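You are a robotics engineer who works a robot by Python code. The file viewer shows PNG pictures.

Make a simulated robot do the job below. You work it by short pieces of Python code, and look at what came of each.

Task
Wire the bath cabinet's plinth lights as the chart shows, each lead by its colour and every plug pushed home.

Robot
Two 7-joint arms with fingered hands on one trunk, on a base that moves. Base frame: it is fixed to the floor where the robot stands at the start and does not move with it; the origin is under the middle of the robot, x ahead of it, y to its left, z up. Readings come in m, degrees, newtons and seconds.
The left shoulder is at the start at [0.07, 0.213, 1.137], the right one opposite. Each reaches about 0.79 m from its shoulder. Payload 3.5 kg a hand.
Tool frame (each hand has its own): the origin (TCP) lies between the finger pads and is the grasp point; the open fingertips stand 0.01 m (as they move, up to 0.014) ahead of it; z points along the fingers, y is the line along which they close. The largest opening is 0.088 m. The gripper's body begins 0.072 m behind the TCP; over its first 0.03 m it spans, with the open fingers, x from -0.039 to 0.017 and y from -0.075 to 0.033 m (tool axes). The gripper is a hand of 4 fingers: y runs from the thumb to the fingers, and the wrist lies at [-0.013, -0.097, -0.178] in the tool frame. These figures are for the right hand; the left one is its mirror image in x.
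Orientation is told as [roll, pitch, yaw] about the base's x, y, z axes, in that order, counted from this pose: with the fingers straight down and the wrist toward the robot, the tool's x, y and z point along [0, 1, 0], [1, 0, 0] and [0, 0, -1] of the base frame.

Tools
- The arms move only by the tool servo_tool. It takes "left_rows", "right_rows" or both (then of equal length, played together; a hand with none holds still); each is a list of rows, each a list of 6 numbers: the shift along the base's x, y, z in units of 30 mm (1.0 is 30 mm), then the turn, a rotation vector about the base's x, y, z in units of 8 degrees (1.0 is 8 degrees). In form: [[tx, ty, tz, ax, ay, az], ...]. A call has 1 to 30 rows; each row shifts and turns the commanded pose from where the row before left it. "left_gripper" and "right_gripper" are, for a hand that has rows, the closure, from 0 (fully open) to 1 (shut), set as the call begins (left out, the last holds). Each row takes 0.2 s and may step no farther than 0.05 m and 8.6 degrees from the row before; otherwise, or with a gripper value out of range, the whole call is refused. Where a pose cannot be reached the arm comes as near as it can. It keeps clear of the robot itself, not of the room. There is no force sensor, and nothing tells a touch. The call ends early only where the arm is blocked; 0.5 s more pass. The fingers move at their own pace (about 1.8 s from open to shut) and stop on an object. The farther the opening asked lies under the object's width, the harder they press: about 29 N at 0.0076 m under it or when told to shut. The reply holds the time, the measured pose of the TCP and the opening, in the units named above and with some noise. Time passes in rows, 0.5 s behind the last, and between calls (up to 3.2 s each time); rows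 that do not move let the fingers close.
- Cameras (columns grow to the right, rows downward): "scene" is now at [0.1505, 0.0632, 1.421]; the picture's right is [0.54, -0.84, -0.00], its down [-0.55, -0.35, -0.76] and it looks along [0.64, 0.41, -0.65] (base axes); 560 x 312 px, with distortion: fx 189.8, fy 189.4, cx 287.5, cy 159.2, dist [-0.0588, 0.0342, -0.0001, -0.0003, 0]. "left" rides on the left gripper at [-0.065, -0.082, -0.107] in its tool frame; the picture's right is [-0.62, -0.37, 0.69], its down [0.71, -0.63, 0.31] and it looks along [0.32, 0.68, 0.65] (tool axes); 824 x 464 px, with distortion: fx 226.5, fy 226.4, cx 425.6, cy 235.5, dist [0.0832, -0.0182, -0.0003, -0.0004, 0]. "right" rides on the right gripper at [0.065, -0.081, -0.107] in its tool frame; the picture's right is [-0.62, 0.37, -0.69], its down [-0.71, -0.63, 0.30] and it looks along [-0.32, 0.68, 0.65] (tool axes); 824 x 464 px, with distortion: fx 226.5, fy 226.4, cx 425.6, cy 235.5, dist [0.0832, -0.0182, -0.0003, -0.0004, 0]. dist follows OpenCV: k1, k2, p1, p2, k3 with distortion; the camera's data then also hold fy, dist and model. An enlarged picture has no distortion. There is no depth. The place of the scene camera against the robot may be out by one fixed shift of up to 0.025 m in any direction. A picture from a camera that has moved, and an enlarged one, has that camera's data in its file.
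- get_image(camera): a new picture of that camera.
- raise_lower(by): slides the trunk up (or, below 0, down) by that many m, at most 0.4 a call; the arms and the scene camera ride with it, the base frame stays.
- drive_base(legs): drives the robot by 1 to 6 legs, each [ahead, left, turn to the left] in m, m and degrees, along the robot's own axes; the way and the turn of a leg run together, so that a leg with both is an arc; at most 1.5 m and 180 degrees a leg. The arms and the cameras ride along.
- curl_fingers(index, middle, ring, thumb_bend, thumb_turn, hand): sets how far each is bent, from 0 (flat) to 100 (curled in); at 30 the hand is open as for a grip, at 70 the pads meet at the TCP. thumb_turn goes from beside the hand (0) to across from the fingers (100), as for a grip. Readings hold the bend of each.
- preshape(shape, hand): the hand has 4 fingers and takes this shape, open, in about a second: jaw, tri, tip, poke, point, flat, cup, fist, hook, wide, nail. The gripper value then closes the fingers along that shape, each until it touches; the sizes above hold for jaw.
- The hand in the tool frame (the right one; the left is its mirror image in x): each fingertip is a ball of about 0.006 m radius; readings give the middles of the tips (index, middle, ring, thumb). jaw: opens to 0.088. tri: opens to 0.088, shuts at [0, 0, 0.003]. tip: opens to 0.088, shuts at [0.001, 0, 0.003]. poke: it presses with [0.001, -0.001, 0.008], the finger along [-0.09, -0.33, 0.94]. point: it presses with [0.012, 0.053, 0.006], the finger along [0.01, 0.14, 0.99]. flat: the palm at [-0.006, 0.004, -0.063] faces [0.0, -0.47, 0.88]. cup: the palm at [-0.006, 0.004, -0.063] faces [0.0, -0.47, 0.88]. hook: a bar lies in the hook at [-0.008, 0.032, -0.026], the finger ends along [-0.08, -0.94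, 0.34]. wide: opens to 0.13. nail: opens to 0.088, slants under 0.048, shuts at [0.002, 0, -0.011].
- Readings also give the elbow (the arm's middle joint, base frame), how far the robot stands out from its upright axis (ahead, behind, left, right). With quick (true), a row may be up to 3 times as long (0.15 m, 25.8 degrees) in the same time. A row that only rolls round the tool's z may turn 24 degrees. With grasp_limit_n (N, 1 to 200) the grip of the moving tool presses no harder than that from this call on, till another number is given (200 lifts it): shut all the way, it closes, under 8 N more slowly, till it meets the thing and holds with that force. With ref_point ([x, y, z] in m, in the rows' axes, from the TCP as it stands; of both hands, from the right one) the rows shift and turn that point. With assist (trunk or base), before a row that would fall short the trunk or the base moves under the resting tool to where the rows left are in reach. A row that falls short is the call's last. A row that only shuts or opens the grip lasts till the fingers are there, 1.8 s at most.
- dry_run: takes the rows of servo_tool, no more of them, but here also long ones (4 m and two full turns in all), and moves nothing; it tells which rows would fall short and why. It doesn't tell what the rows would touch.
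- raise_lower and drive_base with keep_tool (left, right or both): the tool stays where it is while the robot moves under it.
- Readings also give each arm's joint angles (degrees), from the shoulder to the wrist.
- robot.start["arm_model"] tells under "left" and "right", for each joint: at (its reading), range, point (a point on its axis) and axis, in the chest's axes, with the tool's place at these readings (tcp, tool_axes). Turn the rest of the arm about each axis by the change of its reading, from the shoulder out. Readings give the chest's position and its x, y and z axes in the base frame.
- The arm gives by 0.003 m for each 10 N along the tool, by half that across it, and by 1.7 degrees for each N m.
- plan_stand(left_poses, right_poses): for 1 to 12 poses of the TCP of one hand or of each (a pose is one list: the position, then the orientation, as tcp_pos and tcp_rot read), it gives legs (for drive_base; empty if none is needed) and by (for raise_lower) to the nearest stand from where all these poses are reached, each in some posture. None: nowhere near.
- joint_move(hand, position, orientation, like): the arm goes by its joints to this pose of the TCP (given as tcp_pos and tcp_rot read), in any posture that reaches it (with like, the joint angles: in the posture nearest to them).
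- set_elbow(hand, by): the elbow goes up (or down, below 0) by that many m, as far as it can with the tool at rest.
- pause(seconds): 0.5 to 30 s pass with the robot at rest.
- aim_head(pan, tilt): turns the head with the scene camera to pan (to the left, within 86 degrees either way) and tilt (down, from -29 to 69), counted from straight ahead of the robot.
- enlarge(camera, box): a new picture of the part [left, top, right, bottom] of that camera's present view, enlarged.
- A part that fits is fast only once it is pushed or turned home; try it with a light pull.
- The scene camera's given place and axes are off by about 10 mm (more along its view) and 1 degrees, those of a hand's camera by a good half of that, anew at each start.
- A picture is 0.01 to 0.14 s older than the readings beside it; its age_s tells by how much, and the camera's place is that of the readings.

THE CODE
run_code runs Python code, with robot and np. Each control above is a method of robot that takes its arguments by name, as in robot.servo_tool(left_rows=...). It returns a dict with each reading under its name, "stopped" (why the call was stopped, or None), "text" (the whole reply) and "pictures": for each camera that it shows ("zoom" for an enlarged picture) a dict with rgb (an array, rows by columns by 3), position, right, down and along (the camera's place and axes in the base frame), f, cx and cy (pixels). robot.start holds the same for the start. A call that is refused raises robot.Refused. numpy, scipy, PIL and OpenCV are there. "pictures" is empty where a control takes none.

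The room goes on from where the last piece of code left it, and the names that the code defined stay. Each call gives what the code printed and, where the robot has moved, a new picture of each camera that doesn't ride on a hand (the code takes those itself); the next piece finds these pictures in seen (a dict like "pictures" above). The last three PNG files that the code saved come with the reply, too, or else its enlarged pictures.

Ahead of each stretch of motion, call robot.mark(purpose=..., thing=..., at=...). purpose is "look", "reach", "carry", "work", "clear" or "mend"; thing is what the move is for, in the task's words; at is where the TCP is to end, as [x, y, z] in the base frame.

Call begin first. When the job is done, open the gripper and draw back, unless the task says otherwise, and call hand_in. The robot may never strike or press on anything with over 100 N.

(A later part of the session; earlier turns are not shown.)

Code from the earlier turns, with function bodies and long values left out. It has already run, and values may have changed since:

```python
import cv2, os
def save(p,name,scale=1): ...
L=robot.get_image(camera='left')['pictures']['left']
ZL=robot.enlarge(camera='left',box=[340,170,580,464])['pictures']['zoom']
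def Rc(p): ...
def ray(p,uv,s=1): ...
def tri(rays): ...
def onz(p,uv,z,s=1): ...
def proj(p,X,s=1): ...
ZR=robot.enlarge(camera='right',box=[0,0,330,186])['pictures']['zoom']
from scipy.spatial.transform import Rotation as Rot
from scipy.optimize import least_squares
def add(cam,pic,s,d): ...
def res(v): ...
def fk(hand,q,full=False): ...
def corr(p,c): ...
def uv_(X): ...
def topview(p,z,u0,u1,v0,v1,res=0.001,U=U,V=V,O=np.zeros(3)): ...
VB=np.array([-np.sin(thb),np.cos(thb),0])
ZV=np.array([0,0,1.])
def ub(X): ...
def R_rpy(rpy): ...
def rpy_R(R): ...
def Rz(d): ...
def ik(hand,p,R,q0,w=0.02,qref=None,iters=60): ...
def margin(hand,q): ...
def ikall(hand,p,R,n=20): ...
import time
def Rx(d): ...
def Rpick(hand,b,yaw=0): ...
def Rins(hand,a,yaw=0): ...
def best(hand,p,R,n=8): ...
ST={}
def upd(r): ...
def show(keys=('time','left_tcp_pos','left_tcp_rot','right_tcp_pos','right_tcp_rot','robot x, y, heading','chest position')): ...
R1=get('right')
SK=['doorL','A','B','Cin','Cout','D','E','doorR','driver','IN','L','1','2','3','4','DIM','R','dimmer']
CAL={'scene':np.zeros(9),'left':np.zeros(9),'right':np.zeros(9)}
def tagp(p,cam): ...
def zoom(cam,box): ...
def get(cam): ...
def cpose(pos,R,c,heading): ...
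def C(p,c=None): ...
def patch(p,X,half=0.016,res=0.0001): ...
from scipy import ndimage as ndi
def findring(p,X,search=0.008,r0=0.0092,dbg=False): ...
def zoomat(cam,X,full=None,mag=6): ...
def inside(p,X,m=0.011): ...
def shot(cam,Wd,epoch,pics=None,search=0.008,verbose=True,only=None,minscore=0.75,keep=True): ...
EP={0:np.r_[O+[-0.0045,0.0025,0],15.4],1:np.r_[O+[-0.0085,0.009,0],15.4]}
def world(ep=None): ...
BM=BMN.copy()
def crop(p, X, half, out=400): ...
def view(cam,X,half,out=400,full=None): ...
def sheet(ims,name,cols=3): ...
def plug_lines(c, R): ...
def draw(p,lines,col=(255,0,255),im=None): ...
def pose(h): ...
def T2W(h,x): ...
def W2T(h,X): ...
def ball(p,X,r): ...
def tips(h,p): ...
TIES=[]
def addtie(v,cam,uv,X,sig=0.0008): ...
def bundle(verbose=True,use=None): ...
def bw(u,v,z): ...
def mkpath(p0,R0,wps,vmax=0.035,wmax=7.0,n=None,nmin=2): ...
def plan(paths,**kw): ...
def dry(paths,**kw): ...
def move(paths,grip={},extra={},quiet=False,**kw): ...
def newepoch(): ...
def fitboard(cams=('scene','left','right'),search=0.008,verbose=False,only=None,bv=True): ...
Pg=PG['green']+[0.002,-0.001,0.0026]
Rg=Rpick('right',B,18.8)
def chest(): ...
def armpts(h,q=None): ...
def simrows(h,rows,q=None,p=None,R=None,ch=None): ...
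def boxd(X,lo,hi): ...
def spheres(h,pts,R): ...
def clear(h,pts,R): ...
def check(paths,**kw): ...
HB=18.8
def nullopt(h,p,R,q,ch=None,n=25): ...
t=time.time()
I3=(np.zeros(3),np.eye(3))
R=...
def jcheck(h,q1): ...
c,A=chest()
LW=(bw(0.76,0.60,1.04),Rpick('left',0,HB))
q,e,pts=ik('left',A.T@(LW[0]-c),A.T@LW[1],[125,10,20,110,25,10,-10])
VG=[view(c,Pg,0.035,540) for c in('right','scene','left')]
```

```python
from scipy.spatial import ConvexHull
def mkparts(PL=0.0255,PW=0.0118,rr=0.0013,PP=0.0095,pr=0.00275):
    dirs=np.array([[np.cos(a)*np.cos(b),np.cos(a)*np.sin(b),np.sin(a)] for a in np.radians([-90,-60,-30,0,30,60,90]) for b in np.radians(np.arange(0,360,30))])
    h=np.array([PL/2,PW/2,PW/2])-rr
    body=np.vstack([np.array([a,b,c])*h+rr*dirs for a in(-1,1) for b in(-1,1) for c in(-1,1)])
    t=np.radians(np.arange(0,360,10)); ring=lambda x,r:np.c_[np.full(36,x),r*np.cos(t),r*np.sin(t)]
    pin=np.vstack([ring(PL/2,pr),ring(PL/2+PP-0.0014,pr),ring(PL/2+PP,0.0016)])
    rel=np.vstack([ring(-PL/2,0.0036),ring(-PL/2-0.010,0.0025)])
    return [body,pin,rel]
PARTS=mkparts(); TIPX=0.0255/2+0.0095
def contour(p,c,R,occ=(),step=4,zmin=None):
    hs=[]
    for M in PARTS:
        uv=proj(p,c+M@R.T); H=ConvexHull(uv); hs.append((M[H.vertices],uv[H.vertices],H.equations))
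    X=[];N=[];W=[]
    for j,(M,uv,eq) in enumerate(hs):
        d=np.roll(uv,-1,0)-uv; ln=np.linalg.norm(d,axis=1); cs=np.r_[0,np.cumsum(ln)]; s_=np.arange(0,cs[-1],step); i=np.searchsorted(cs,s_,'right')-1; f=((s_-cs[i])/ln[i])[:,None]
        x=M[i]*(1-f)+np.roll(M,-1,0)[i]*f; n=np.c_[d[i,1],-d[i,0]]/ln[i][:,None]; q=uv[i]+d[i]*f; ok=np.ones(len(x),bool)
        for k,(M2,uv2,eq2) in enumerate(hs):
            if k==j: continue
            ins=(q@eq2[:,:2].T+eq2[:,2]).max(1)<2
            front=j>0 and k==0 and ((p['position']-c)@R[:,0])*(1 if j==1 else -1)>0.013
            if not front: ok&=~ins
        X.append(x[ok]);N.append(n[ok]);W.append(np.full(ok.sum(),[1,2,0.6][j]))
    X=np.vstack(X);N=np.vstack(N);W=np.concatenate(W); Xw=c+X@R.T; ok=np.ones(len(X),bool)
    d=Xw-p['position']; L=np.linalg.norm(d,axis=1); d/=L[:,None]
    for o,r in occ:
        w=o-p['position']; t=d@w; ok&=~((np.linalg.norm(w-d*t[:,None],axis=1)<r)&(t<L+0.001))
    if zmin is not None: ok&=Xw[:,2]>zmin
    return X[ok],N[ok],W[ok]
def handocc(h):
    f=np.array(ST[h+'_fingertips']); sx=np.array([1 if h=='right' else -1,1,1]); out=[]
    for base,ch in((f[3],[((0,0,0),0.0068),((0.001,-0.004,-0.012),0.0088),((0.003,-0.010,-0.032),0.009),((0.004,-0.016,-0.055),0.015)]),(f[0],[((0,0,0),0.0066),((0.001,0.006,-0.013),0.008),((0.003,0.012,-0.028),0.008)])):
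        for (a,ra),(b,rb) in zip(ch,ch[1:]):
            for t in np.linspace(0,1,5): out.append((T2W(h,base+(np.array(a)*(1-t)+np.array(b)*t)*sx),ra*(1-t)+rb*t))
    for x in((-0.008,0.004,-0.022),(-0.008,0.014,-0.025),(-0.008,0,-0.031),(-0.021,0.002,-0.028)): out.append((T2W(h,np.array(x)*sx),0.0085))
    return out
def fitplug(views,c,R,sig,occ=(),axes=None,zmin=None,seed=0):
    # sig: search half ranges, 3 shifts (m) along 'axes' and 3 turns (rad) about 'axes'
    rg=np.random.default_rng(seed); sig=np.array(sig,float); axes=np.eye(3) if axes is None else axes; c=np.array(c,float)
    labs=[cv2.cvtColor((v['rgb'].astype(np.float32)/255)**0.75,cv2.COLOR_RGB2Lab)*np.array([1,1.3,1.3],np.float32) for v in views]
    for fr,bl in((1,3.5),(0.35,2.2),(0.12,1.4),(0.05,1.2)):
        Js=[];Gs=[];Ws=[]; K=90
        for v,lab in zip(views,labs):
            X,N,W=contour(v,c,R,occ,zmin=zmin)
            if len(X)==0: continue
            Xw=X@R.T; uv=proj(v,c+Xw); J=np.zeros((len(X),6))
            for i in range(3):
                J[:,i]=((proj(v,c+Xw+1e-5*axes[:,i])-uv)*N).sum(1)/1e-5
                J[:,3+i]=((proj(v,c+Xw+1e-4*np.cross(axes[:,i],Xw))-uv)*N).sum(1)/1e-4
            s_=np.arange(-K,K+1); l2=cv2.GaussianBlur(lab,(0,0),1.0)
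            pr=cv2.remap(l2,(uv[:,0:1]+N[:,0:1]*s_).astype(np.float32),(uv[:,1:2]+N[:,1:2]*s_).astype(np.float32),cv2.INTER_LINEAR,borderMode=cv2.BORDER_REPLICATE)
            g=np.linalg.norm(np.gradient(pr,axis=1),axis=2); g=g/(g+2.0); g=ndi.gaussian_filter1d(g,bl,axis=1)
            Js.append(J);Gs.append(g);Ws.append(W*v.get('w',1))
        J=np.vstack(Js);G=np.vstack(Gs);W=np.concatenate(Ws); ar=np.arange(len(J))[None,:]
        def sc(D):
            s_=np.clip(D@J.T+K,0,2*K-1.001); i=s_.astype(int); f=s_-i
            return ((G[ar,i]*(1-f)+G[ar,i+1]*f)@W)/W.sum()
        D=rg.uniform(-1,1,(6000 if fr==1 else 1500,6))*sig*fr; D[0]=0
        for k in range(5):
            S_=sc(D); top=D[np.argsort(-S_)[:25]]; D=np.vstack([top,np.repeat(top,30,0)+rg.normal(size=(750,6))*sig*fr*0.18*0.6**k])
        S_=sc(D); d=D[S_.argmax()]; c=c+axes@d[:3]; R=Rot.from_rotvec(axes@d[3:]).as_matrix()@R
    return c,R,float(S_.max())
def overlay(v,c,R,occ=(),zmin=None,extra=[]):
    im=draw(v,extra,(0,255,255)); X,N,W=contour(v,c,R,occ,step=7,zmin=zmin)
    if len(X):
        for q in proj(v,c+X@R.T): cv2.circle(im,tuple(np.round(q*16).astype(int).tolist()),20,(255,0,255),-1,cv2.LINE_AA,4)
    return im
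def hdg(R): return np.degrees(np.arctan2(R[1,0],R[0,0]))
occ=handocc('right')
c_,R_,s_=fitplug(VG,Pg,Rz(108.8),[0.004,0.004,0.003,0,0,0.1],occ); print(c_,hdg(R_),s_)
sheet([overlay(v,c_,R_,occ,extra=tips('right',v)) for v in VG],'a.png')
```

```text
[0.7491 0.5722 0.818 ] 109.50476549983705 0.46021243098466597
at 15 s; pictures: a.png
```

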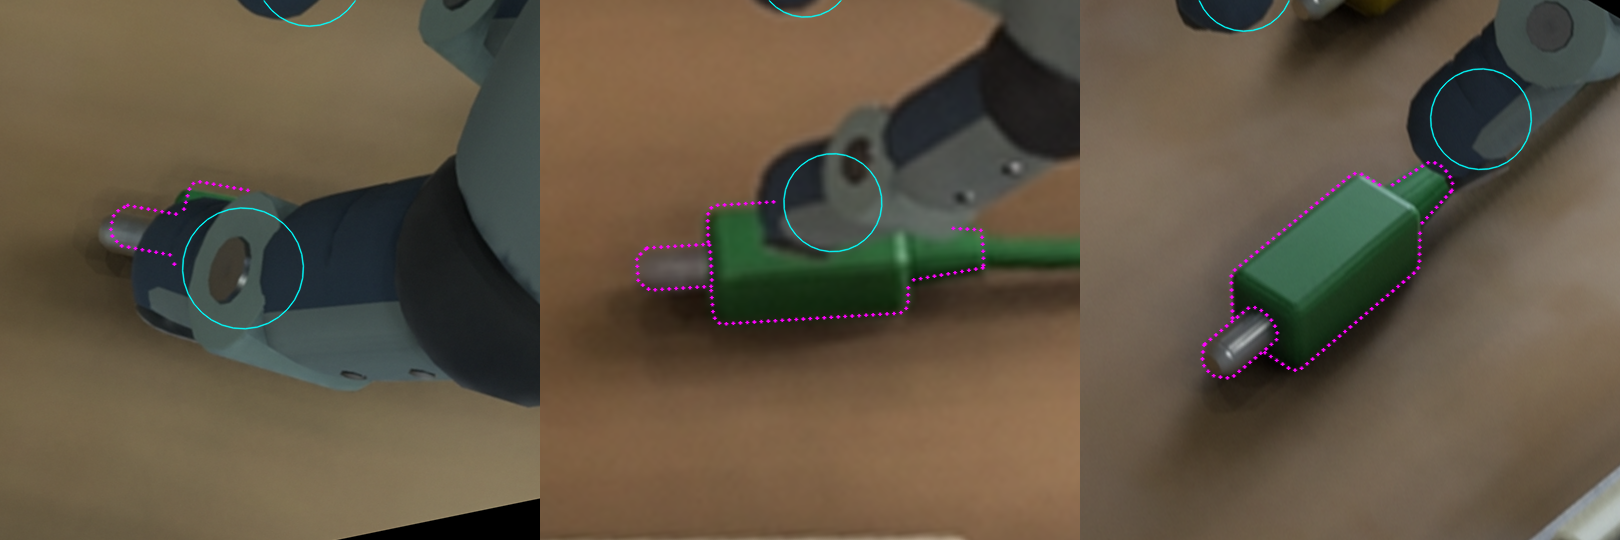

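```python
TIES.clear(); bundle()
VG=[view(c,Pg,0.035,540) for c in('right','scene','left')]
c_,R_,s_=fitplug(VG,c_,R_,[0.004,0.004,0.003,0,0,0.1],occ); print(c_,hdg(R_),s_)
TIPOFF=np.array([0,0,0.0035])
def tips(h,p): return [ball(p,T2W(h,np.array(t)+TIPOFF),0.006) for t in np.array(ST[h+'_fingertips'])[[0,3]]]
VT=[view(c,T2W('right',[0,0,0]),0.035,540) for c in('right','scene','left')]
sheet([overlay(v,c_,R_,occ,extra=tips('right',v)) for v in VG]+[draw(v,tips('right',v)) for v in VT],'a.png')
print(ST['right_fingertips'],ST['right_tcp_pos'])
```

```text
rms 0.45 max 3.2 shots 14 ties []
scene [  0.5  11.5 -19.5  -7.4  -8.7 -11.9  -4.   -1.9   4.5] sd [2.2 6.4 6.  1.  1.7 1.6]
left [ 1.1 -6.4  0.1 -1.6 -1.8 -0.1  0.   0.   0. ] sd [1.4 1.9 0.9 1.4 1.2 1.6]
right [-2.1  1.2  1.9  6.5 -1.3 -6.  -0.  -0.  -0. ] sd [1.7 1.6 1.2 2.6 2.3 1.7]
epoch 2 [ 0.5438  0.6224  0.857  16.1272] sd [0.0021 0.0007 0.0012 0.126 ] nuis max [1.  0.3 0.6 1.7 2.2 1.1]
[0.7466 0.5723 0.8165] 109.55288064629 0.4572660261494351
[[-0.0002, 0.0187, 0.0031], [-0.007, -0.0033, -0.0383], [-0.0213, -0.0062, -0.0454], [-0.001, -0.0189, 0.0024]] [0.7454, 0.5684, 0.8621]
at 15 s; pictures: a.png
```

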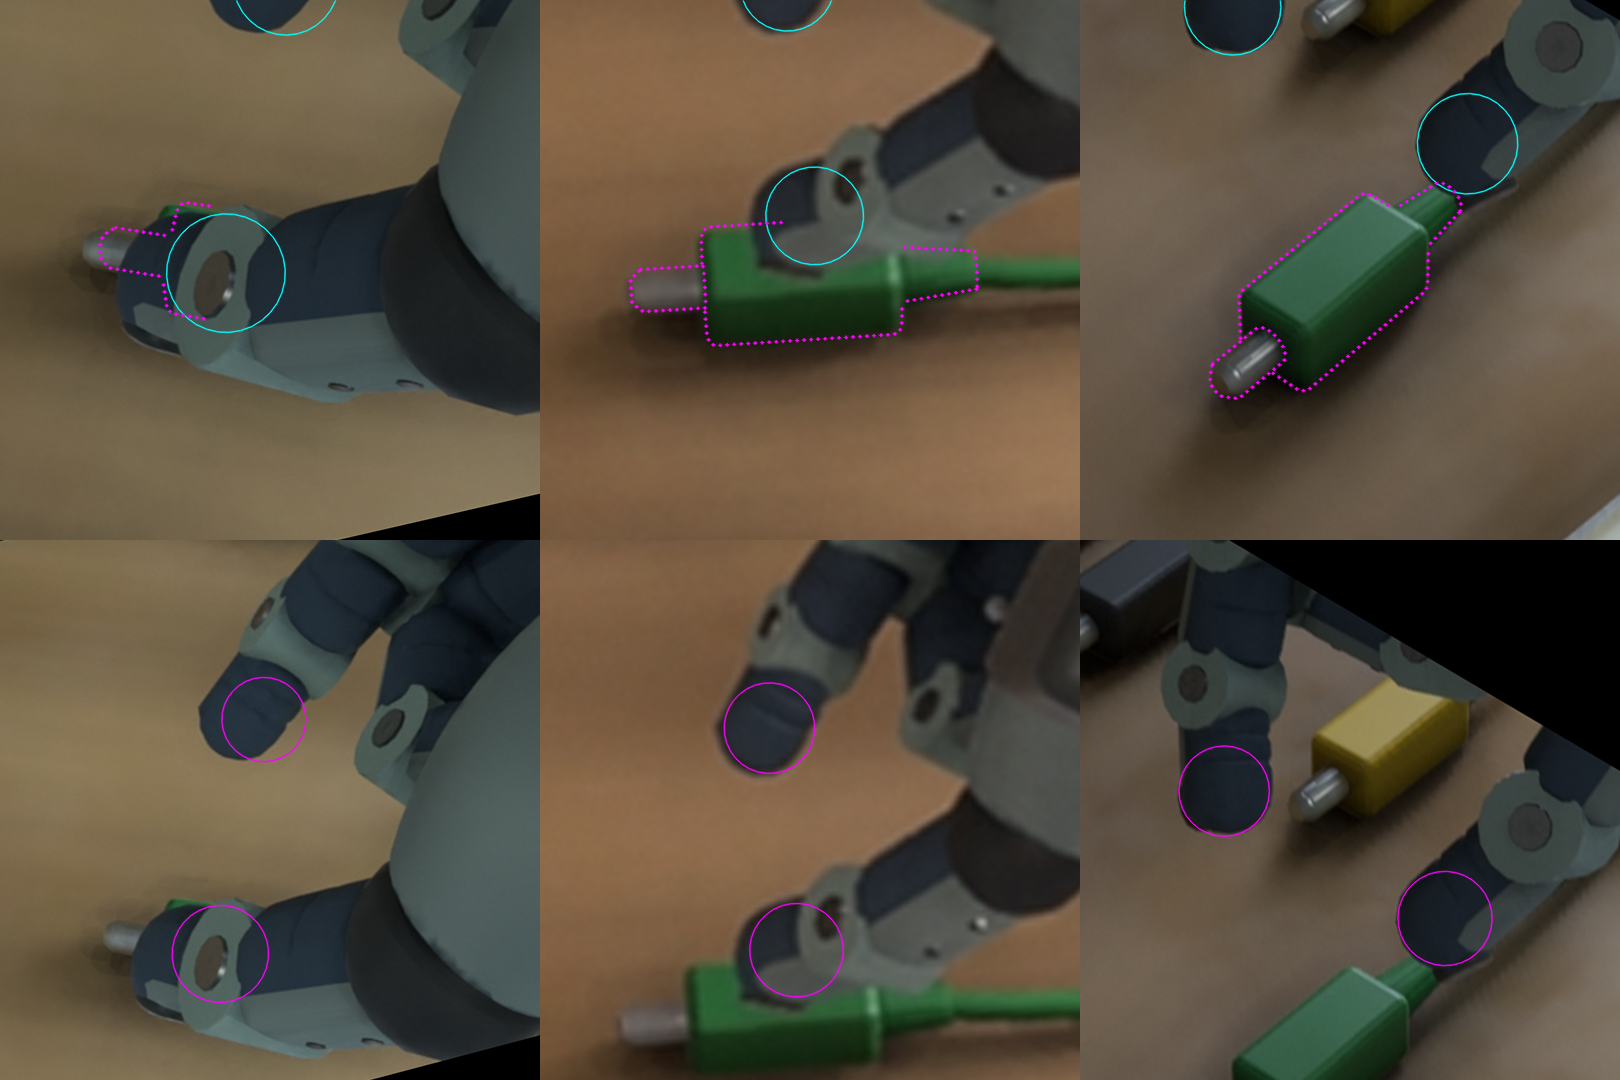

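```python
EB=np.array([0.0,0,0.0063])
def grasp_pose(h,c,Rp,b=40,back=0.003):
    hd=hdg(Rp); R=Rpick(h,b,hd-90 if h=='right' else hd+90); d=Rz(hd)[:,0]
    return c-back*d-R@EB,R
Pq,Rq=grasp_pose('right',c_,R_,back=0.004); print(Pq)
move({'right':[(Pq+[0,0,0.001],Rq)]},vmax=0.015)
VG=[view(c,c_,0.035,540) for c in('right','scene','left')]
sheet([overlay(v,c_,R_,extra=tips('right',v)) for v in VG],'a.png')
```

```text
[0.7493 0.5647 0.8213]
right rows 5 err mm [-2.6  2.9  0.1] deg [-0.  -0.   0.1] w 0.0245 q [98.8, 23.9, 37.2, 85.4, -6.6, 10.4, -12.3] elbow [0.64 0.01 1.16]
at 17 s; pictures: scene, a.png
```

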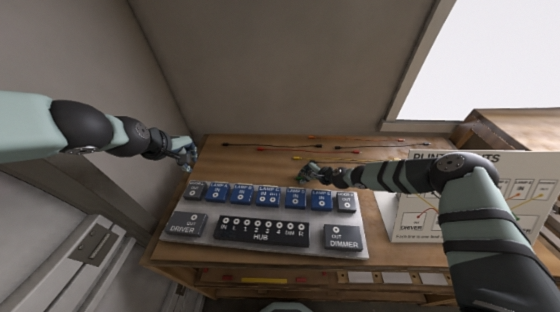

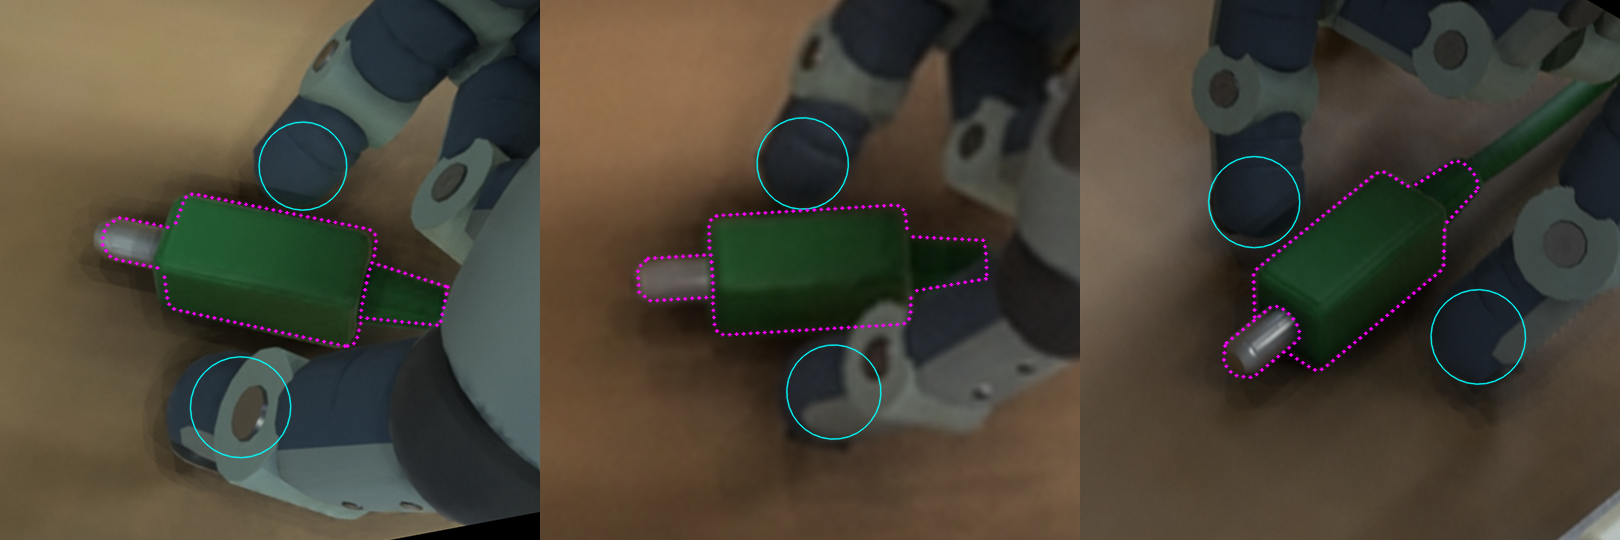

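```python
print(ST['right_tcp_pos'],ST['right_tcp_rot'],ST['time'])
for i in range(4):
    r=robot.get_image(camera='right'); print(list(r.keys()) if i==0 else '',r.get('right_tcp_pos'),r.get('right_tcp_rot'),r.get('time'),r['pictures']['right']['position'],r['pictures']['right']['along'],r['pictures']['right']['age_s'])
```

```text
[0.7467, 0.5676, 0.8224] [40.0, 0.0, 19.7] 16.7
['stopped', 'text', 'taken', 'pictures'] None None None [0.6764 0.5234 0.9473] [ 0.5853  0.3918 -0.7098] 0.109
 None None None [0.6764 0.5234 0.9473] [ 0.5853  0.3918 -0.7098] 0.109
 None None None [0.6764 0.5234 0.9473] [ 0.5853  0.3918 -0.7098] 0.109
 None None None [0.6764 0.5234 0.9473] [ 0.5853  0.3918 -0.7098] 0.109
at 17 s; pictures: none, as the robot has not moved
```

```python
MNT={}
for h,pp in(('left',L),('right',R if isinstance(R,dict) else R1)):
    pass
st0=robot.start
def mount(h,pic,p,rot):
    Rt=R_rpy(rot); return Rt.T@(np.array(pic['position'])-p), Rt.T@Rot.from_matrix(Rc(pic)).as_matrix()
for h,pic in(('left',ZL),('right',ZR)):
    MNT[h]=mount(h,pic,np.array(st0[h+'_tcp_pos']),st0[h+'_tcp_rot']); print(h,MNT[h][0],'\n',MNT[h][1].T)
def campose(h):
    pic=robot.get_image(camera=h)['pictures'][h]; Rt=Rot.from_matrix(Rc(pic)).as_matrix()@MNT[h][1].T
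    return np.array(pic['position'])-Rt@MNT[h][0],Rt
for h in('left','right'):
    p,Rt=campose(h); print(h,p,rpy_R(Rt),ST[h+'_tcp_pos'],ST[h+'_tcp_rot'])
print(robot.get_image(camera='right')['text'])
```

```text
left [-0.0647 -0.0812 -0.109 ] 
 [[-0.6193 -0.3685  0.6933]
 [ 0.7154 -0.6287  0.3049]
 [ 0.3235  0.6848  0.653 ]]
right [ 0.0658 -0.0803 -0.107 ] 
 [[-0.621   0.3645 -0.6939]
 [-0.7124 -0.6317  0.3057]
 [-0.3269  0.6842  0.6519]]
left [0.5214 0.8159 1.0388] [-0.0359 -0.0968 18.8086] [0.5212, 0.8154, 1.0389] [-0.1, -0.2, 18.6]
right [0.7455 0.568  0.823 ] [40.0293  0.0295 19.9203] [0.7467, 0.5676, 0.8224] [40.0, 0.0, 19.7]
taken
at 17 s; pictures: none, as the robot has not moved
```

```python
Rm_=Rot.from_matrix([MNT['right'][1],np.diag([-1,1,1])@MNT['left'][1]@np.diag([-1,1,1])]).mean().as_matrix() if False else None
MNT['left']=(np.array([-0.065,-0.0815,-0.1075]),MNT['left'][1]); MNT['right']=(np.array([0.065,-0.081,-0.107]),MNT['right'][1])
PO={}; MLOG=[]
def sync(log=True):
    for h in('left','right'):
        PO[h]=campose(h)
        if log: MLOG.append((h,PO[h][1].T@(np.array(ST[h+'_tcp_pos'])-PO[h][0])))
def pose(h): return PO[h]
def upd(r):
    ST.update({k:v for k,v in r.items() if k not in('pictures',)})
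    if r.get('stopped'): print('STOPPED',r['stopped'])
    sync(); return r
sync(); print(PO['right'][0],MLOG)
robot.mark(purpose='reach',thing='plug of the green lead',at=Pq.tolist())
d=(Pq+[0,0,0.0015]-pose('right')[0]); print(d)
r=upd(robot.servo_tool(right_rows=[np.r_[d/0.03/2,0,0,0].tolist()]*2+[[0]*6]*2,right_gripper=1.0))
print(pose('right')[0]-Pq,ST['right_width'],ST['right_fingertips'],ST['right_bend'],ST['time'],MLOG[-2:])
VG=[view(c,c_,0.035,540) for c in('right','scene','left')]
sheet([overlay(v,c_,R_,extra=tips('right',v)) for v in VG],'a.png')
```

```text
[0.746  0.5689 0.8235] [('left', array([-0.0007, -0.0007,  0.0014])), ('right', array([-0.0018,  0.0002, -0.0001]))]
[ 0.0033 -0.0041 -0.0007]
[-0.0002 -0.0009  0.0013] 0.0094 [[0.002, 0.0095, 0.0029], [-0.0065, -0.0029, -0.041], [-0.0212, -0.0065, -0.048], [0.0, -0.0076, 0.0018]] [67.0, 94.0, 96.0, 67.0, 100.0] 18.0 [('left', array([-0.0007, -0.0007,  0.0014])), ('right', array([-0.0023,  0.0015, -0.001 ]))]
at 18 s; pictures: scene, a.png
```

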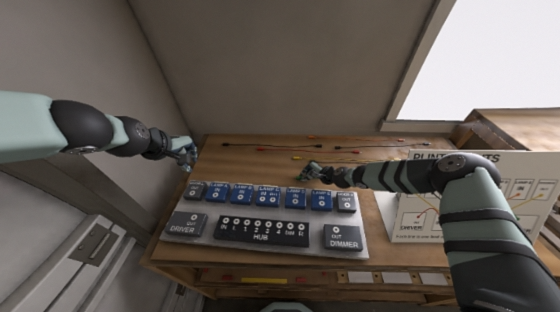

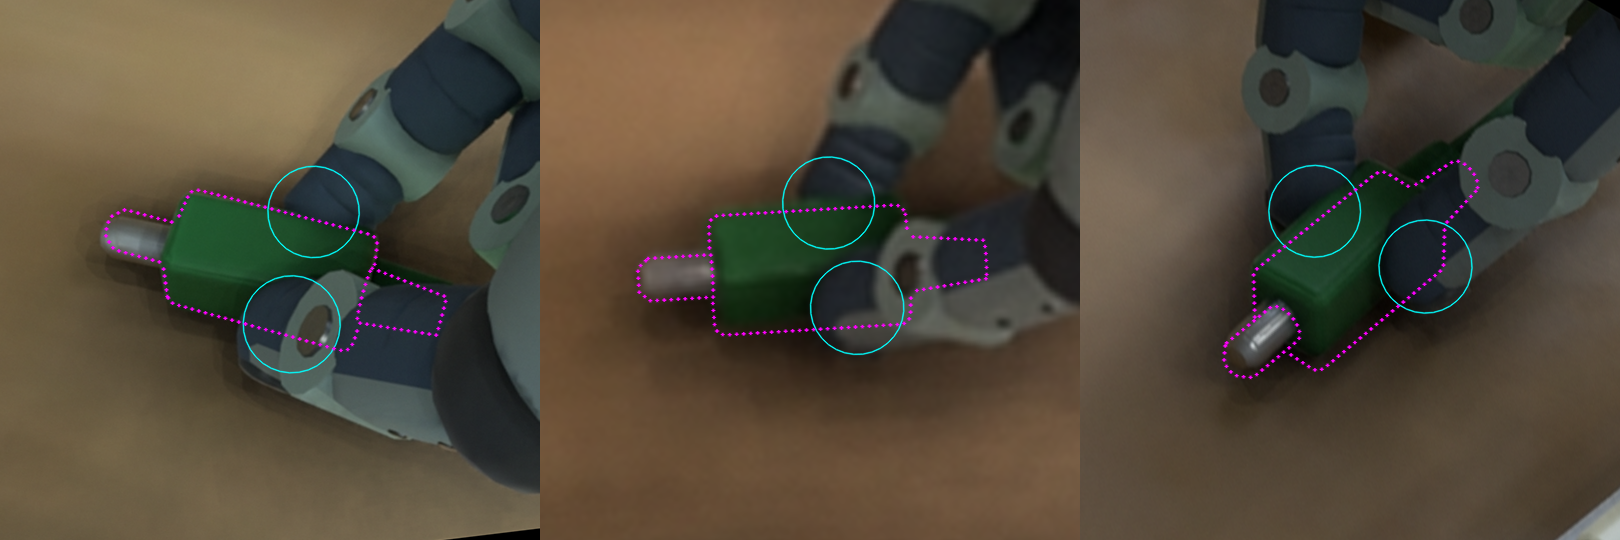

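```python
robot.mark(purpose='carry',thing='green lead, first plug to HUB DIM',at=(world()['DIM']+[0,0,0.018]).tolist())
p,Rr=pose('right')
INH={'right':(Rr.T@(c_-p),Rr.T@R_)}
move({'right':[(p+[0,0,0.02]+0.005*VB,Rr,1.5),(p+[0,0,0.06]+0.04*VB,Rr)]},vmax=0.025)
def plugW(h): p,Rr=pose(h); return p+Rr@INH[h][0],Rr@INH[h][1]
def inhand(h,cams=None,sig=(0.003,0.002,0.003,0.15,0.2,0.15),half=0.032,zmin=None,name='a.png',setit=True,extra=None,w={}):
    cams=cams or (h,'scene','left' if h=='right' else 'right'); c,Rp=plugW(h); occ=handocc(h)
    vs=[(k,view(k,c+Rp[:,0]*0.004,half,540)) for k in cams]; vs=[(k,v) for k,v in vs if v is not None]
    for k,v in vs: v['w']=w.get(k,1.0 if k==h else 0.6)
    use=[v for k,v in vs if v['w']>0]
    c2,R2,s_=fitplug(use,c,Rp,sig,occ,axes=Rp,zmin=zmin); p,Rr=pose(h)
    ih=(Rr.T@(c2-p),Rr.T@R2); d=ih[1][:,0]
    print(h,'in hand c',(ih[0]*1000).round(1),'a %.1f ytilt %.1f roll %.1f'%(np.degrees(np.arctan2(abs(d[0]),d[2])),np.degrees(np.arcsin(d[1])),np.degrees(np.arcsin(ih[1][1,2]))),'tip',((ih[0]+TIPX*d)*1000).round(1),'score %.2f'%s_)
    if setit: INH[h]=ih
    if name: sheet([overlay(v,c2,R2,occ,zmin,extra=extra(v) if extra else []) for k,v in vs],name,len(vs))
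    return ih
print((INH['right'][0]*1000).round(1),ST['right_width'])
_=inhand('right')
```

```text
right rows 6 err mm [ 0.2 -0.2 -0. ] deg [-0.1 -0.1 -0. ] w 0.0089 q [106.1, 22.0, 42.2, 89.8, 2.6, 11.1, -6.8] elbow [0.64 0.03 1.2 ]
[ 2.8  0.6 10.3] 0.0089
right in hand c [ 3.6 -0.5  9.1] a 51.4 ytilt -1.6 roll -7.2 tip [21.  -1.1 23. ] score 0.58
at 20 s; pictures: scene, a.png
```

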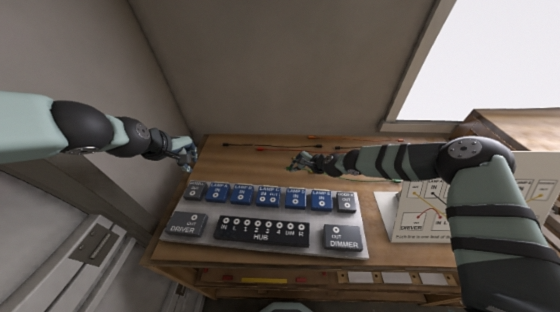

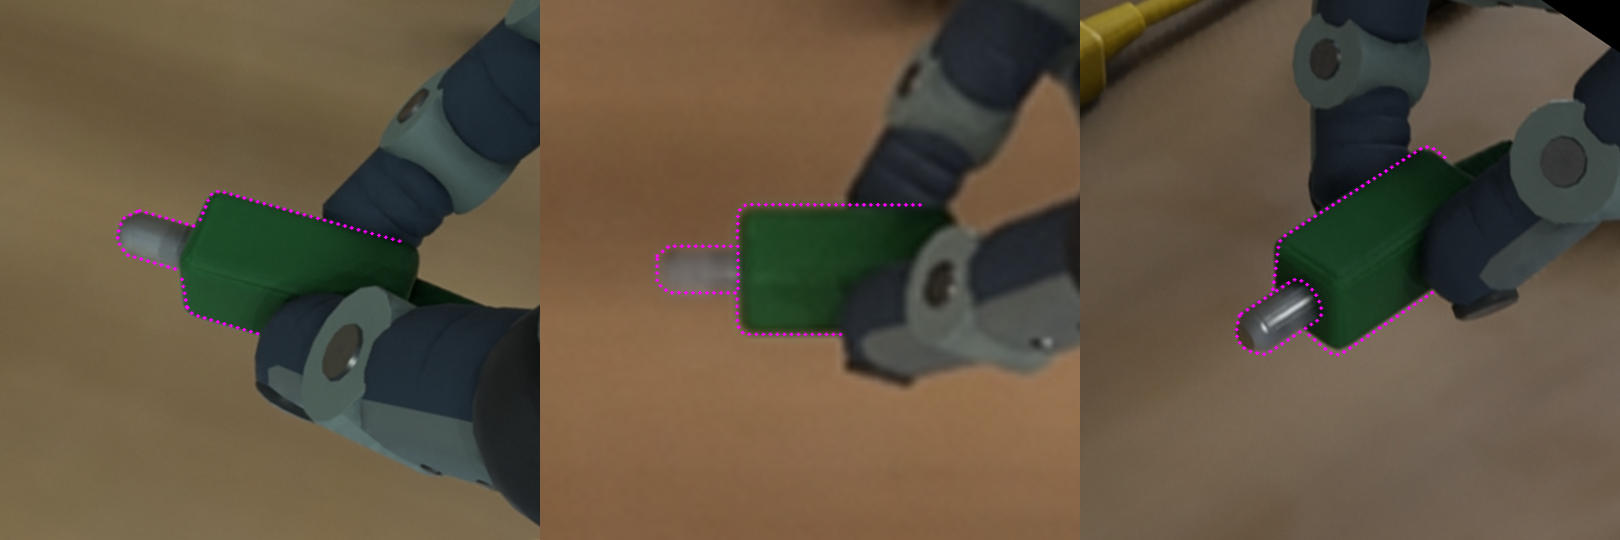

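```python
paths={'right':[(bw(0.895,0.53,0.98),Rpick('right',36,HB+5))]}
_=check(paths)
move(paths,vmax=0.028)
def benchtop(cam='scene',box=None,z=0.8165,name='a.png',u=(0.56,1.2),v=(-0.25,0.78),res=0.0008):
    full=C(get(cam)); pts=np.array([bw(a,b,z) for a in u for b in v]); uv=proj(full,pts); H,W=full['rgb'].shape[:2]
    l,t=np.maximum(uv.min(0),0); r_,b_=np.minimum(uv.max(0),[W,H]); zz=C(zoom(cam,[l,t,r_,b_])); return zz
def look(name='a.png',u=(0.6,1.17),v=(-0.1,0.74),sc=2.2):
    z=benchtop(u=u,v=v); save(z,name,sc); z['sc']=sc; return z
LK=look()
```

```text
right n 9 maxerr 0.0001 minmargin 12 end q [110. -11.  55.  61.  24.  -3.   7.] elbow [0.63 0.2  1.22] {'wall': 0.291, 'back': 0.256, 'chart': 0.064, 'board': 0.056}
arm-arm 0.066 | every row is in reach
right rows 11 err mm [-3.2 -0.3 -1.3] deg [ 0.2  0.1 -0.1] w 0.0089 q [111.6, -10.2, 53.7, 63.3, 22.9, -1.9, 8.9] elbow [0.63 0.2  1.23]
at 23 s; pictures: scene, a.png
```

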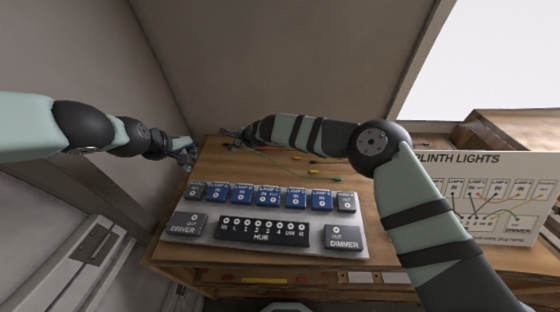

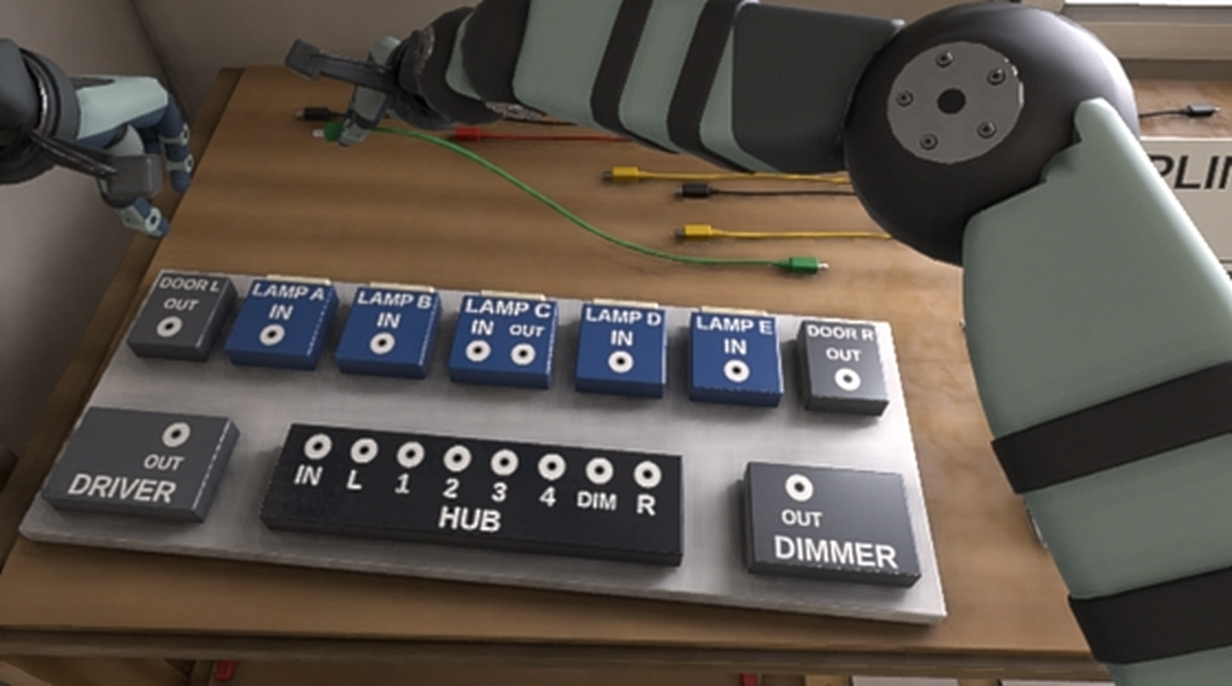

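```python
def stand(): x,y,h=ST['robot x, y, heading']; return np.r_[ub(np.array([x,y,0]))[:2],h]
def drive(u,v,head=None,loc=True,**kw):
    x,y,h=ST['robot x, y, heading']; head=h if head is None else head; dth=head-h
    d=Rz(-(h+dth/2))@(bw(u,v,0)-[x,y,0]); t=np.radians(dth/2); k=1 if abs(t)<1e-6 else t/np.sin(t)
    r=upd(robot.drive_base(legs=[[d[0]*k,d[1]*k,dth]],**kw)); print('stand',stand().round(3),ST['time'])
    newepoch()
    if loc: reloc()
def reloc(cams=('scene','left','right'),search=0.011):
    ep=max(EP); got={}; shs=[]
    for c in cams:
        sh=shot(c,world(),ep,search=search,verbose=False); got[c]=len(sh['ob']) if sh else 0
        if sh: shs.append(sh)
        if sh and len(sh['ob'])>2: fitep(shs); search=0.005
    e0=EP[ep-1]; fitep(shs); print('reloc',got,'shift',((EP[ep]-e0)*[1000,1000,1000,1]).round(2))
def fitep(shs):
    ep=max(EP); e0=EP[ep].copy()
    def F(v):
        r=[]
        for sh in shs:
            pos,R=cpose(sh['pos'],sh['R'],CAL[sh['cam']],sh['heading']); idx=[SK.index(k) for k in sh['ob']]
            c=(np.r_[v[:2],e0[2]]+BM[idx]@Rz(v[2]).T-pos)@R; r+=list(np.cross(c,np.array(list(sh['ob'].values()))).ravel()/0.0005)
        return np.r_[r,(v-e0[[0,1,3]])/[0.02,0.02,2]]
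    v=least_squares(F,e0[[0,1,3]],loss='soft_l1').x; EP[ep]=np.array([v[0],v[1],e0[2],v[2]])
def inspose(h,k,yaw,height,X=None):
    # tool pose that holds the plug upright with its pin tip 'height' above socket k; yaw: tool y heading against the bench normal, inward positive
    c,Rp=INH[h]; d=Rp[:,0]; sg=1 if h=='right' else -1
    y=np.array([0,1.,0]); y=y-d*(y@d); y/=np.linalg.norm(y); Mt=np.array([d,y,np.cross(d,y)]).T
    yw=Rz(HB+sg*yaw)[:,0]; Mw=np.array([-ZV,yw,np.cross(-ZV,yw)]).T; R=Mw@Mt.T
    X=world()[k] if X is None else X
    return X+height*ZV-R@(c+TIPX*d),R
drive(0.18,0.24,HB)
for yaw in(60,75,90):
    Ph,Rh=inspose('right','DIM',yaw,0.03)
    _=check({'right':[(Ph+[0,0,0.05],Rh),(Ph-[0,0,0.04],Rh)]})
```

```text
stand [ 0.176  0.244 19.2  ] 25.2
reloc {'scene': 18, 'left': 15, 'right': 8} shift [-1.39 -0.26  0.    0.07]
right n 21 maxerr 0.0001 minmargin 1 end q [111. -22.  52. 100.  63.  46. -39.] elbow [0.5  0.16 1.22] {'wall': 0.384, 'back': 0.369, 'chart': 0.226, 'board': 0.033}
arm-arm 0.063 | every row is in reach
right n 22 maxerr 0.0001 minmargin 1 end q [122. -22.  38. 110.  28.  49. -56.] elbow [0.49 0.16 1.26] {'wall': 0.384, 'back': 0.369, 'chart': 0.225, 'board': 0.033}
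arm-arm 0.065 | every row is in reach
right n 23 maxerr 0.0001 minmargin 4 end q [124. -19.  22. 112. -15.  47. -89.] elbow [0.49 0.14 1.27] {'wall': 0.385, 'back': 0.368, 'chart': 0.209, 'board': 0.033}
arm-arm 0.066 | every row is in reach
at 25 s; pictures: scene, 292_zoom.png, 293_zoom.png, 294_zoom.png
```

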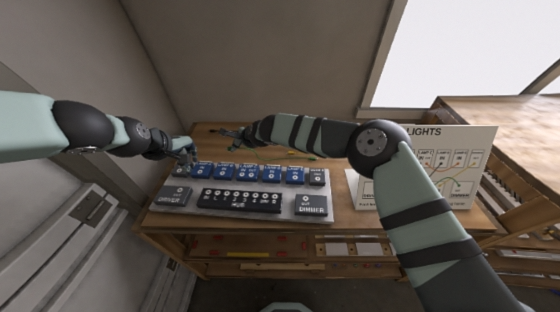

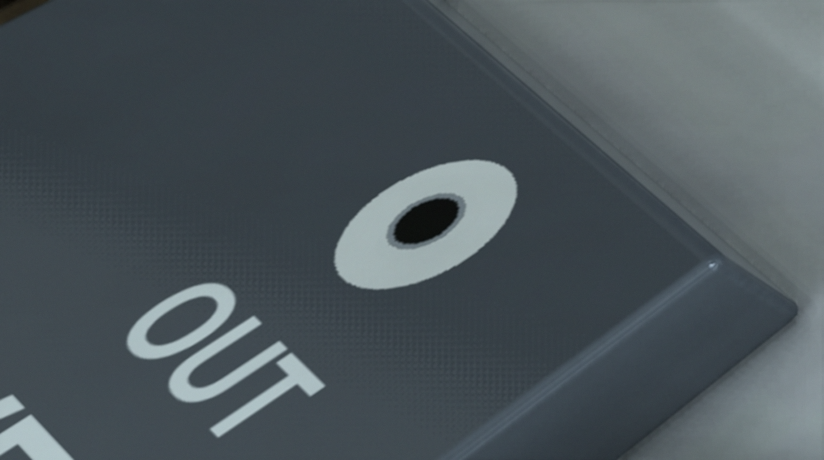

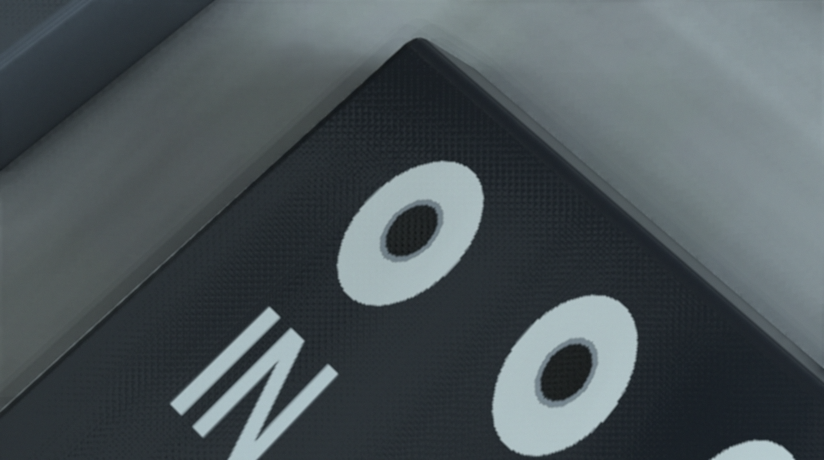

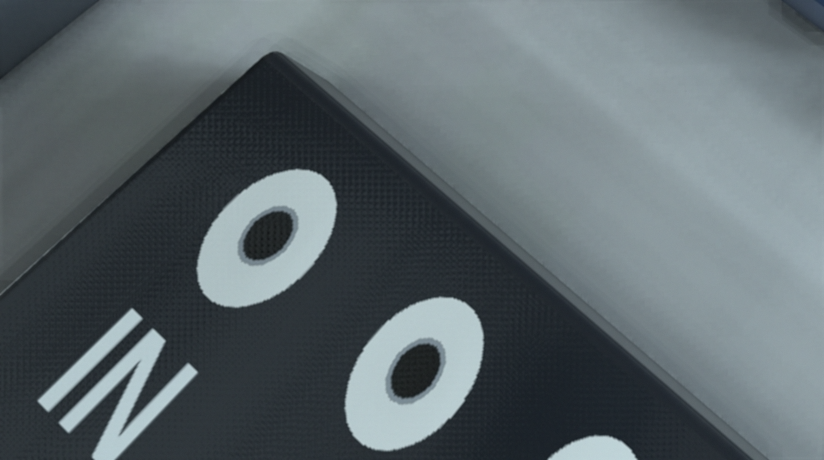

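```python
Ph,Rh=inspose('right','DIM',85,0.05)
move({'right':[(Ph,Rh)]})
fitboard()
_=inhand('right',name='b.png')
LK=look()
```

```text
right rows 20 err mm [-1.1 -3.2  0.2] deg [-0.1  0.3  0. ] w 0.0079 q [132.9, -10.2, 36.4, 118.1, 5.3, 43.6, -79.3] elbow [0.47 0.1  1.32]
{'scene': ['doorL', 'A', 'B', 'Cin', 'Cout', 'D', 'driver', 'IN', 'L', '1', '2', '3'], 'left': ['A', 'B', 'Cin', 'Cout', 'D', 'E', 'driver', 'IN', 'L', '1', '2', '3', '4', 'DIM'], 'right': ['doorL', 'A', 'B', 'Cin', 'Cout', 'D', 'E', 'driver', 'IN', 'L', '1', '2', '3', '4', 'DIM', 'R']}
rms 0.45 max 3.5 shots 20 ties []
scene [  0.4  11.2 -19.3  -7.4  -6.9 -10.2  -2.8  -2.1   5.1] sd [2.1 6.4 6.  0.8 0.9 0.9]
left [ 0.1 -8.2  0.8  0.2 -1.4  1.6  0.  -0.  -0. ] sd [0.4 0.4 0.6 0.9 0.8 0.8]
right [ 0.  -0.   3.6  3.4 -3.2 -4.6 -0.   0.   0. ] sd [0.4 0.3 0.5 1.2 0.8 0.8]
epoch 3 [ 0.5446  0.6214  0.8575 16.1068] sd [0.0003 0.0004 0.0004 0.0608] nuis max [0.9 0.5 1.  1.7 2.3 1.3]
right in hand c [3.3 1.  8.1] a 52.6 ytilt -1.1 roll -4.7 tip [21.   0.6 21.6] score 0.58
at 30 s; pictures: scene, b.png, a.png
```

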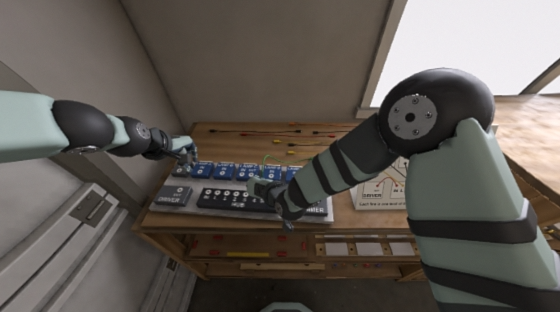

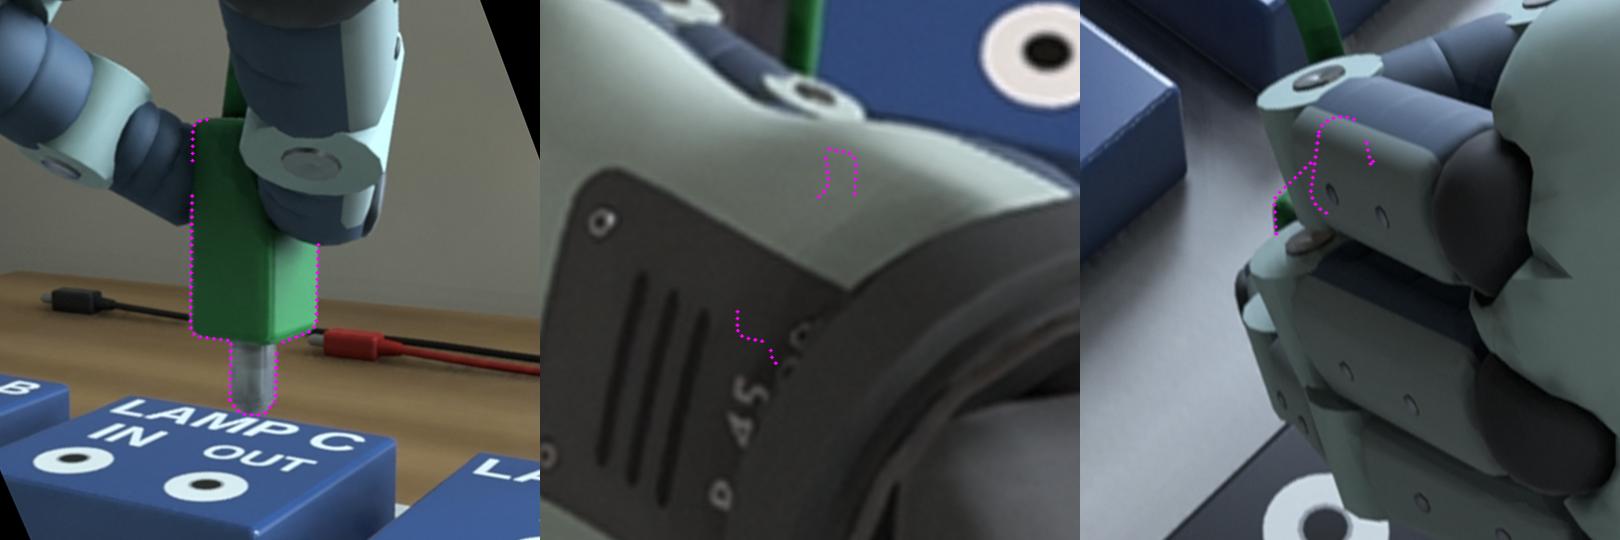

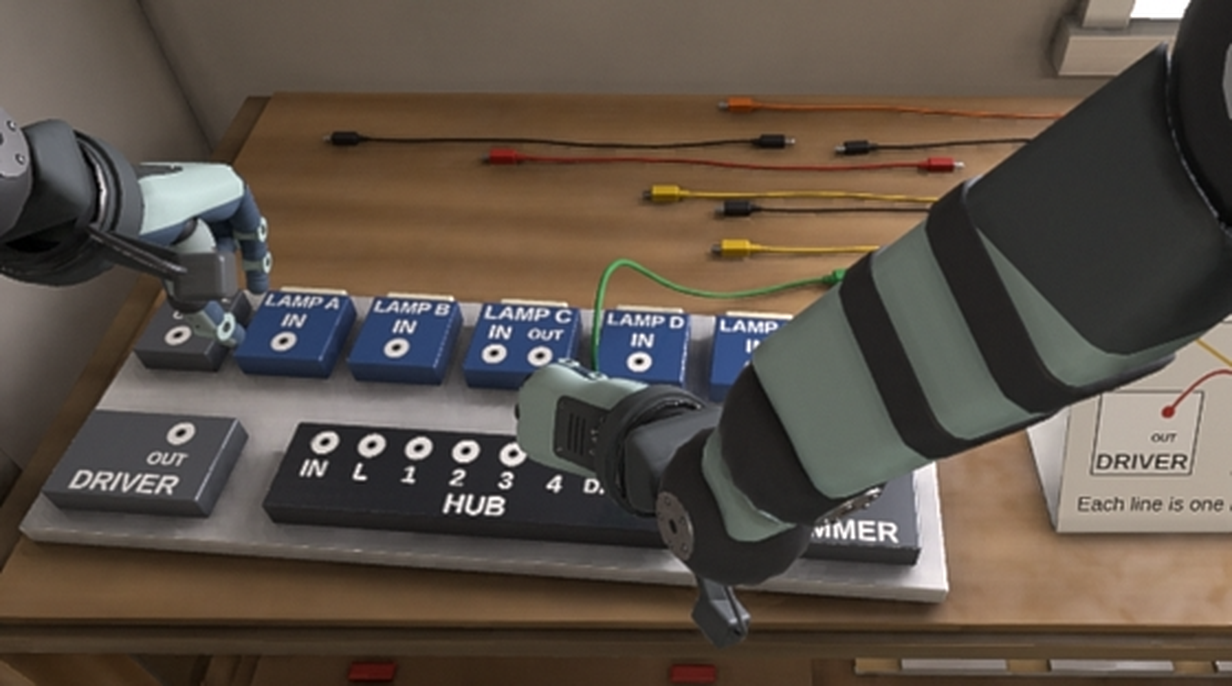

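```python
def pnp(h,search=0.005,keep=False,minscore=0.7):
    sh=shot(h,world(),max(EP),search=search,verbose=False,keep=keep,minscore=minscore); Wd=world()
    if sh is None: print('no rings'); return np.zeros(3),np.eye(3),0
    pos,R=cpose(sh['pos'],sh['R'],CAL[h],sh['heading']); X=np.array([Wd[k] for k in sh['ob']]); d=np.array(list(sh['ob'].values()))
    def F(v):
        c=(X-pos-v[:3])@(Rot.from_rotvec(v[3:]).as_matrix()@R); n=np.linalg.norm(c,axis=1)[:,None]
        return np.r_[(np.cross(c/n,d)*n/(0.00005+0.0002*n)).ravel(),v[:3]/0.0012,v[3:]/0.003]
    f=least_squares(F,np.zeros(6),loss='soft_l1',x_scale=1e-3); dR=Rot.from_rotvec(f.x[3:]).as_matrix(); p,Rt=pose(h)
    dp=pos+f.x[:3]+dR@(p-pos)-p
    print('pnp',len(X),'rings, tcp shift mm',(dp*1000).round(1),'rot',np.degrees(f.x[3:]).round(2),'rms %.1f'%np.sqrt((f.fun[:-6]**2).mean()))
    return dp,dR,len(X)
def pinerr(h,k,dp=np.zeros(3),dR=np.eye(3)):
    p,Rt=pose(h); c,Rp=INH[h]; d=dR@Rt@Rp[:,0]; tip=p+dp+dR@Rt@c+TIPX*d; e=tip-world()[k]
    print(k,'pin tip - socket (u,v,z) mm',(ub(e)*1000).round(1),'tilt',np.degrees(ub(d)[:2]).round(1)); return e
def ringl(X,r): t=np.linspace(0,2*np.pi,41); return X+r*np.c_[np.cos(t),np.sin(t),0*t]
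for i in range(2): _=inhand('right',cams=('right',),half=0.022,sig=(0.002,0.002,0.002,0.1,0.1,0.1),name='b.png',setit=False)
print(ST['right_fingertips'])
dp,dR,n=pnp('right'); pinerr('right','DIM',dp,dR)
print(np.array([m[1] for m in MLOG if m[0]=='right'])*1000)
```

```text
right in hand c [3.1 1.3 8.2] a 53.0 ytilt -1.5 roll -3.9 tip [20.9  0.7 21.6] score 0.71
right in hand c [3.  1.5 8.5] a 53.1 ytilt -1.7 roll -3.1 tip [20.8  0.8 21.9] score 0.71
[[0.0008, 0.0087, 0.0029], [-0.0067, -0.002, -0.0491], [-0.0206, -0.004, -0.0548], [-0.0002, -0.0088, 0.0021]]
pnp 16 rings, tcp shift mm [ 0.1  0.6 -0.2] rot [0.03 0.02 0.04] rms 0.2
DIM pin tip - socket (u,v,z) mm [-4.6  0.9 50.4] tilt [-1.4  0.7]
[[-1.8271  0.2175 -0.072 ]
 [-2.2533  1.4812 -1.027 ]
 [-0.6014  0.0591  0.3185]
 [-2.2045  3.1075 -1.981 ]
 [-1.3741 -0.5253 -0.2824]
 [-0.6286 -0.6611 -2.3499]]
at 30 s; pictures: b.png
```

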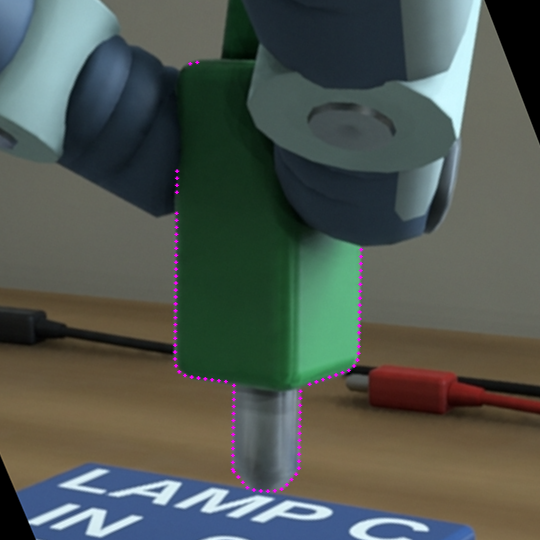

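```python
def camtool(h): return MNT[h][0]+MNT[h][1]@CAL[h][:3]
def slide(h,ih,y):
    c,Rp=ih; d=c-camtool(h); t=(y-c[1])/d[1]; return c+t*d,Rp
ih=inhand('right',cams=('right',),half=0.022,sig=(0.002,0.002,0.002,0.1,0.1,0.1),name=None)
INH['right']=slide('right',ih,0.0007); print(INH['right'][0])
def goabove(h,k,yaw,height,dp=np.zeros(3),dR=np.eye(3),**kw):
    P,Rr=inspose(h,k,yaw,height); return move({h:[(P-dp,dR.T@Rr)]},**kw)
def sockx(k): 
    X=world()[k]; return lambda v:[ringl(X-DP[0],0.009),ringl(X-DP[0],0.003)]
goabove('right','DIM',85,0.005,dp,dR,vmax=0.015)
dp,dR,n=pnp('right',keep=True); DP=[dp]
ih=inhand('right',cams=('right',),half=0.026,sig=(0.002,0.002,0.002,0.1,0.1,0.1),name='a.png',extra=sockx('DIM')); INH['right']=slide('right',ih,0.0007)
pinerr('right','DIM',dp,dR)
X=world()['DIM']; sheet([view(c,X+[0,0,0.01],0.03,540) for c in('left','scene')],'b.png',2)
```

```text
right in hand c [2.9 1.7 8.9] a 53.5 ytilt -1.8 roll -3.2 tip [20.7  1.  22.1] score 0.71
[0.0036 0.0007 0.0075]
right rows 5 err mm [ 1.1 -1.6 -0.4] deg [-0.1  0.1  0.1] w 0.008 q [122.4, -11.0, 33.0, 114.4, 1.1, 51.0, -87.9] elbow [0.5  0.1  1.27]
pnp 10 rings, tcp shift mm [ 0.7  1.  -0.1] rot [-0.04 -0.08  0.06] rms 0.1
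right in hand c [3.3 1.6 8.8] a 53.4 ytilt 1.6 roll -2.0 tip [21.2  2.2 22.1] score 0.72
DIM pin tip - socket (u,v,z) mm [ 1.2 -0.3  4.4] tilt [0.2 3.3]
at 32 s; pictures: scene, a.png, b.png
```

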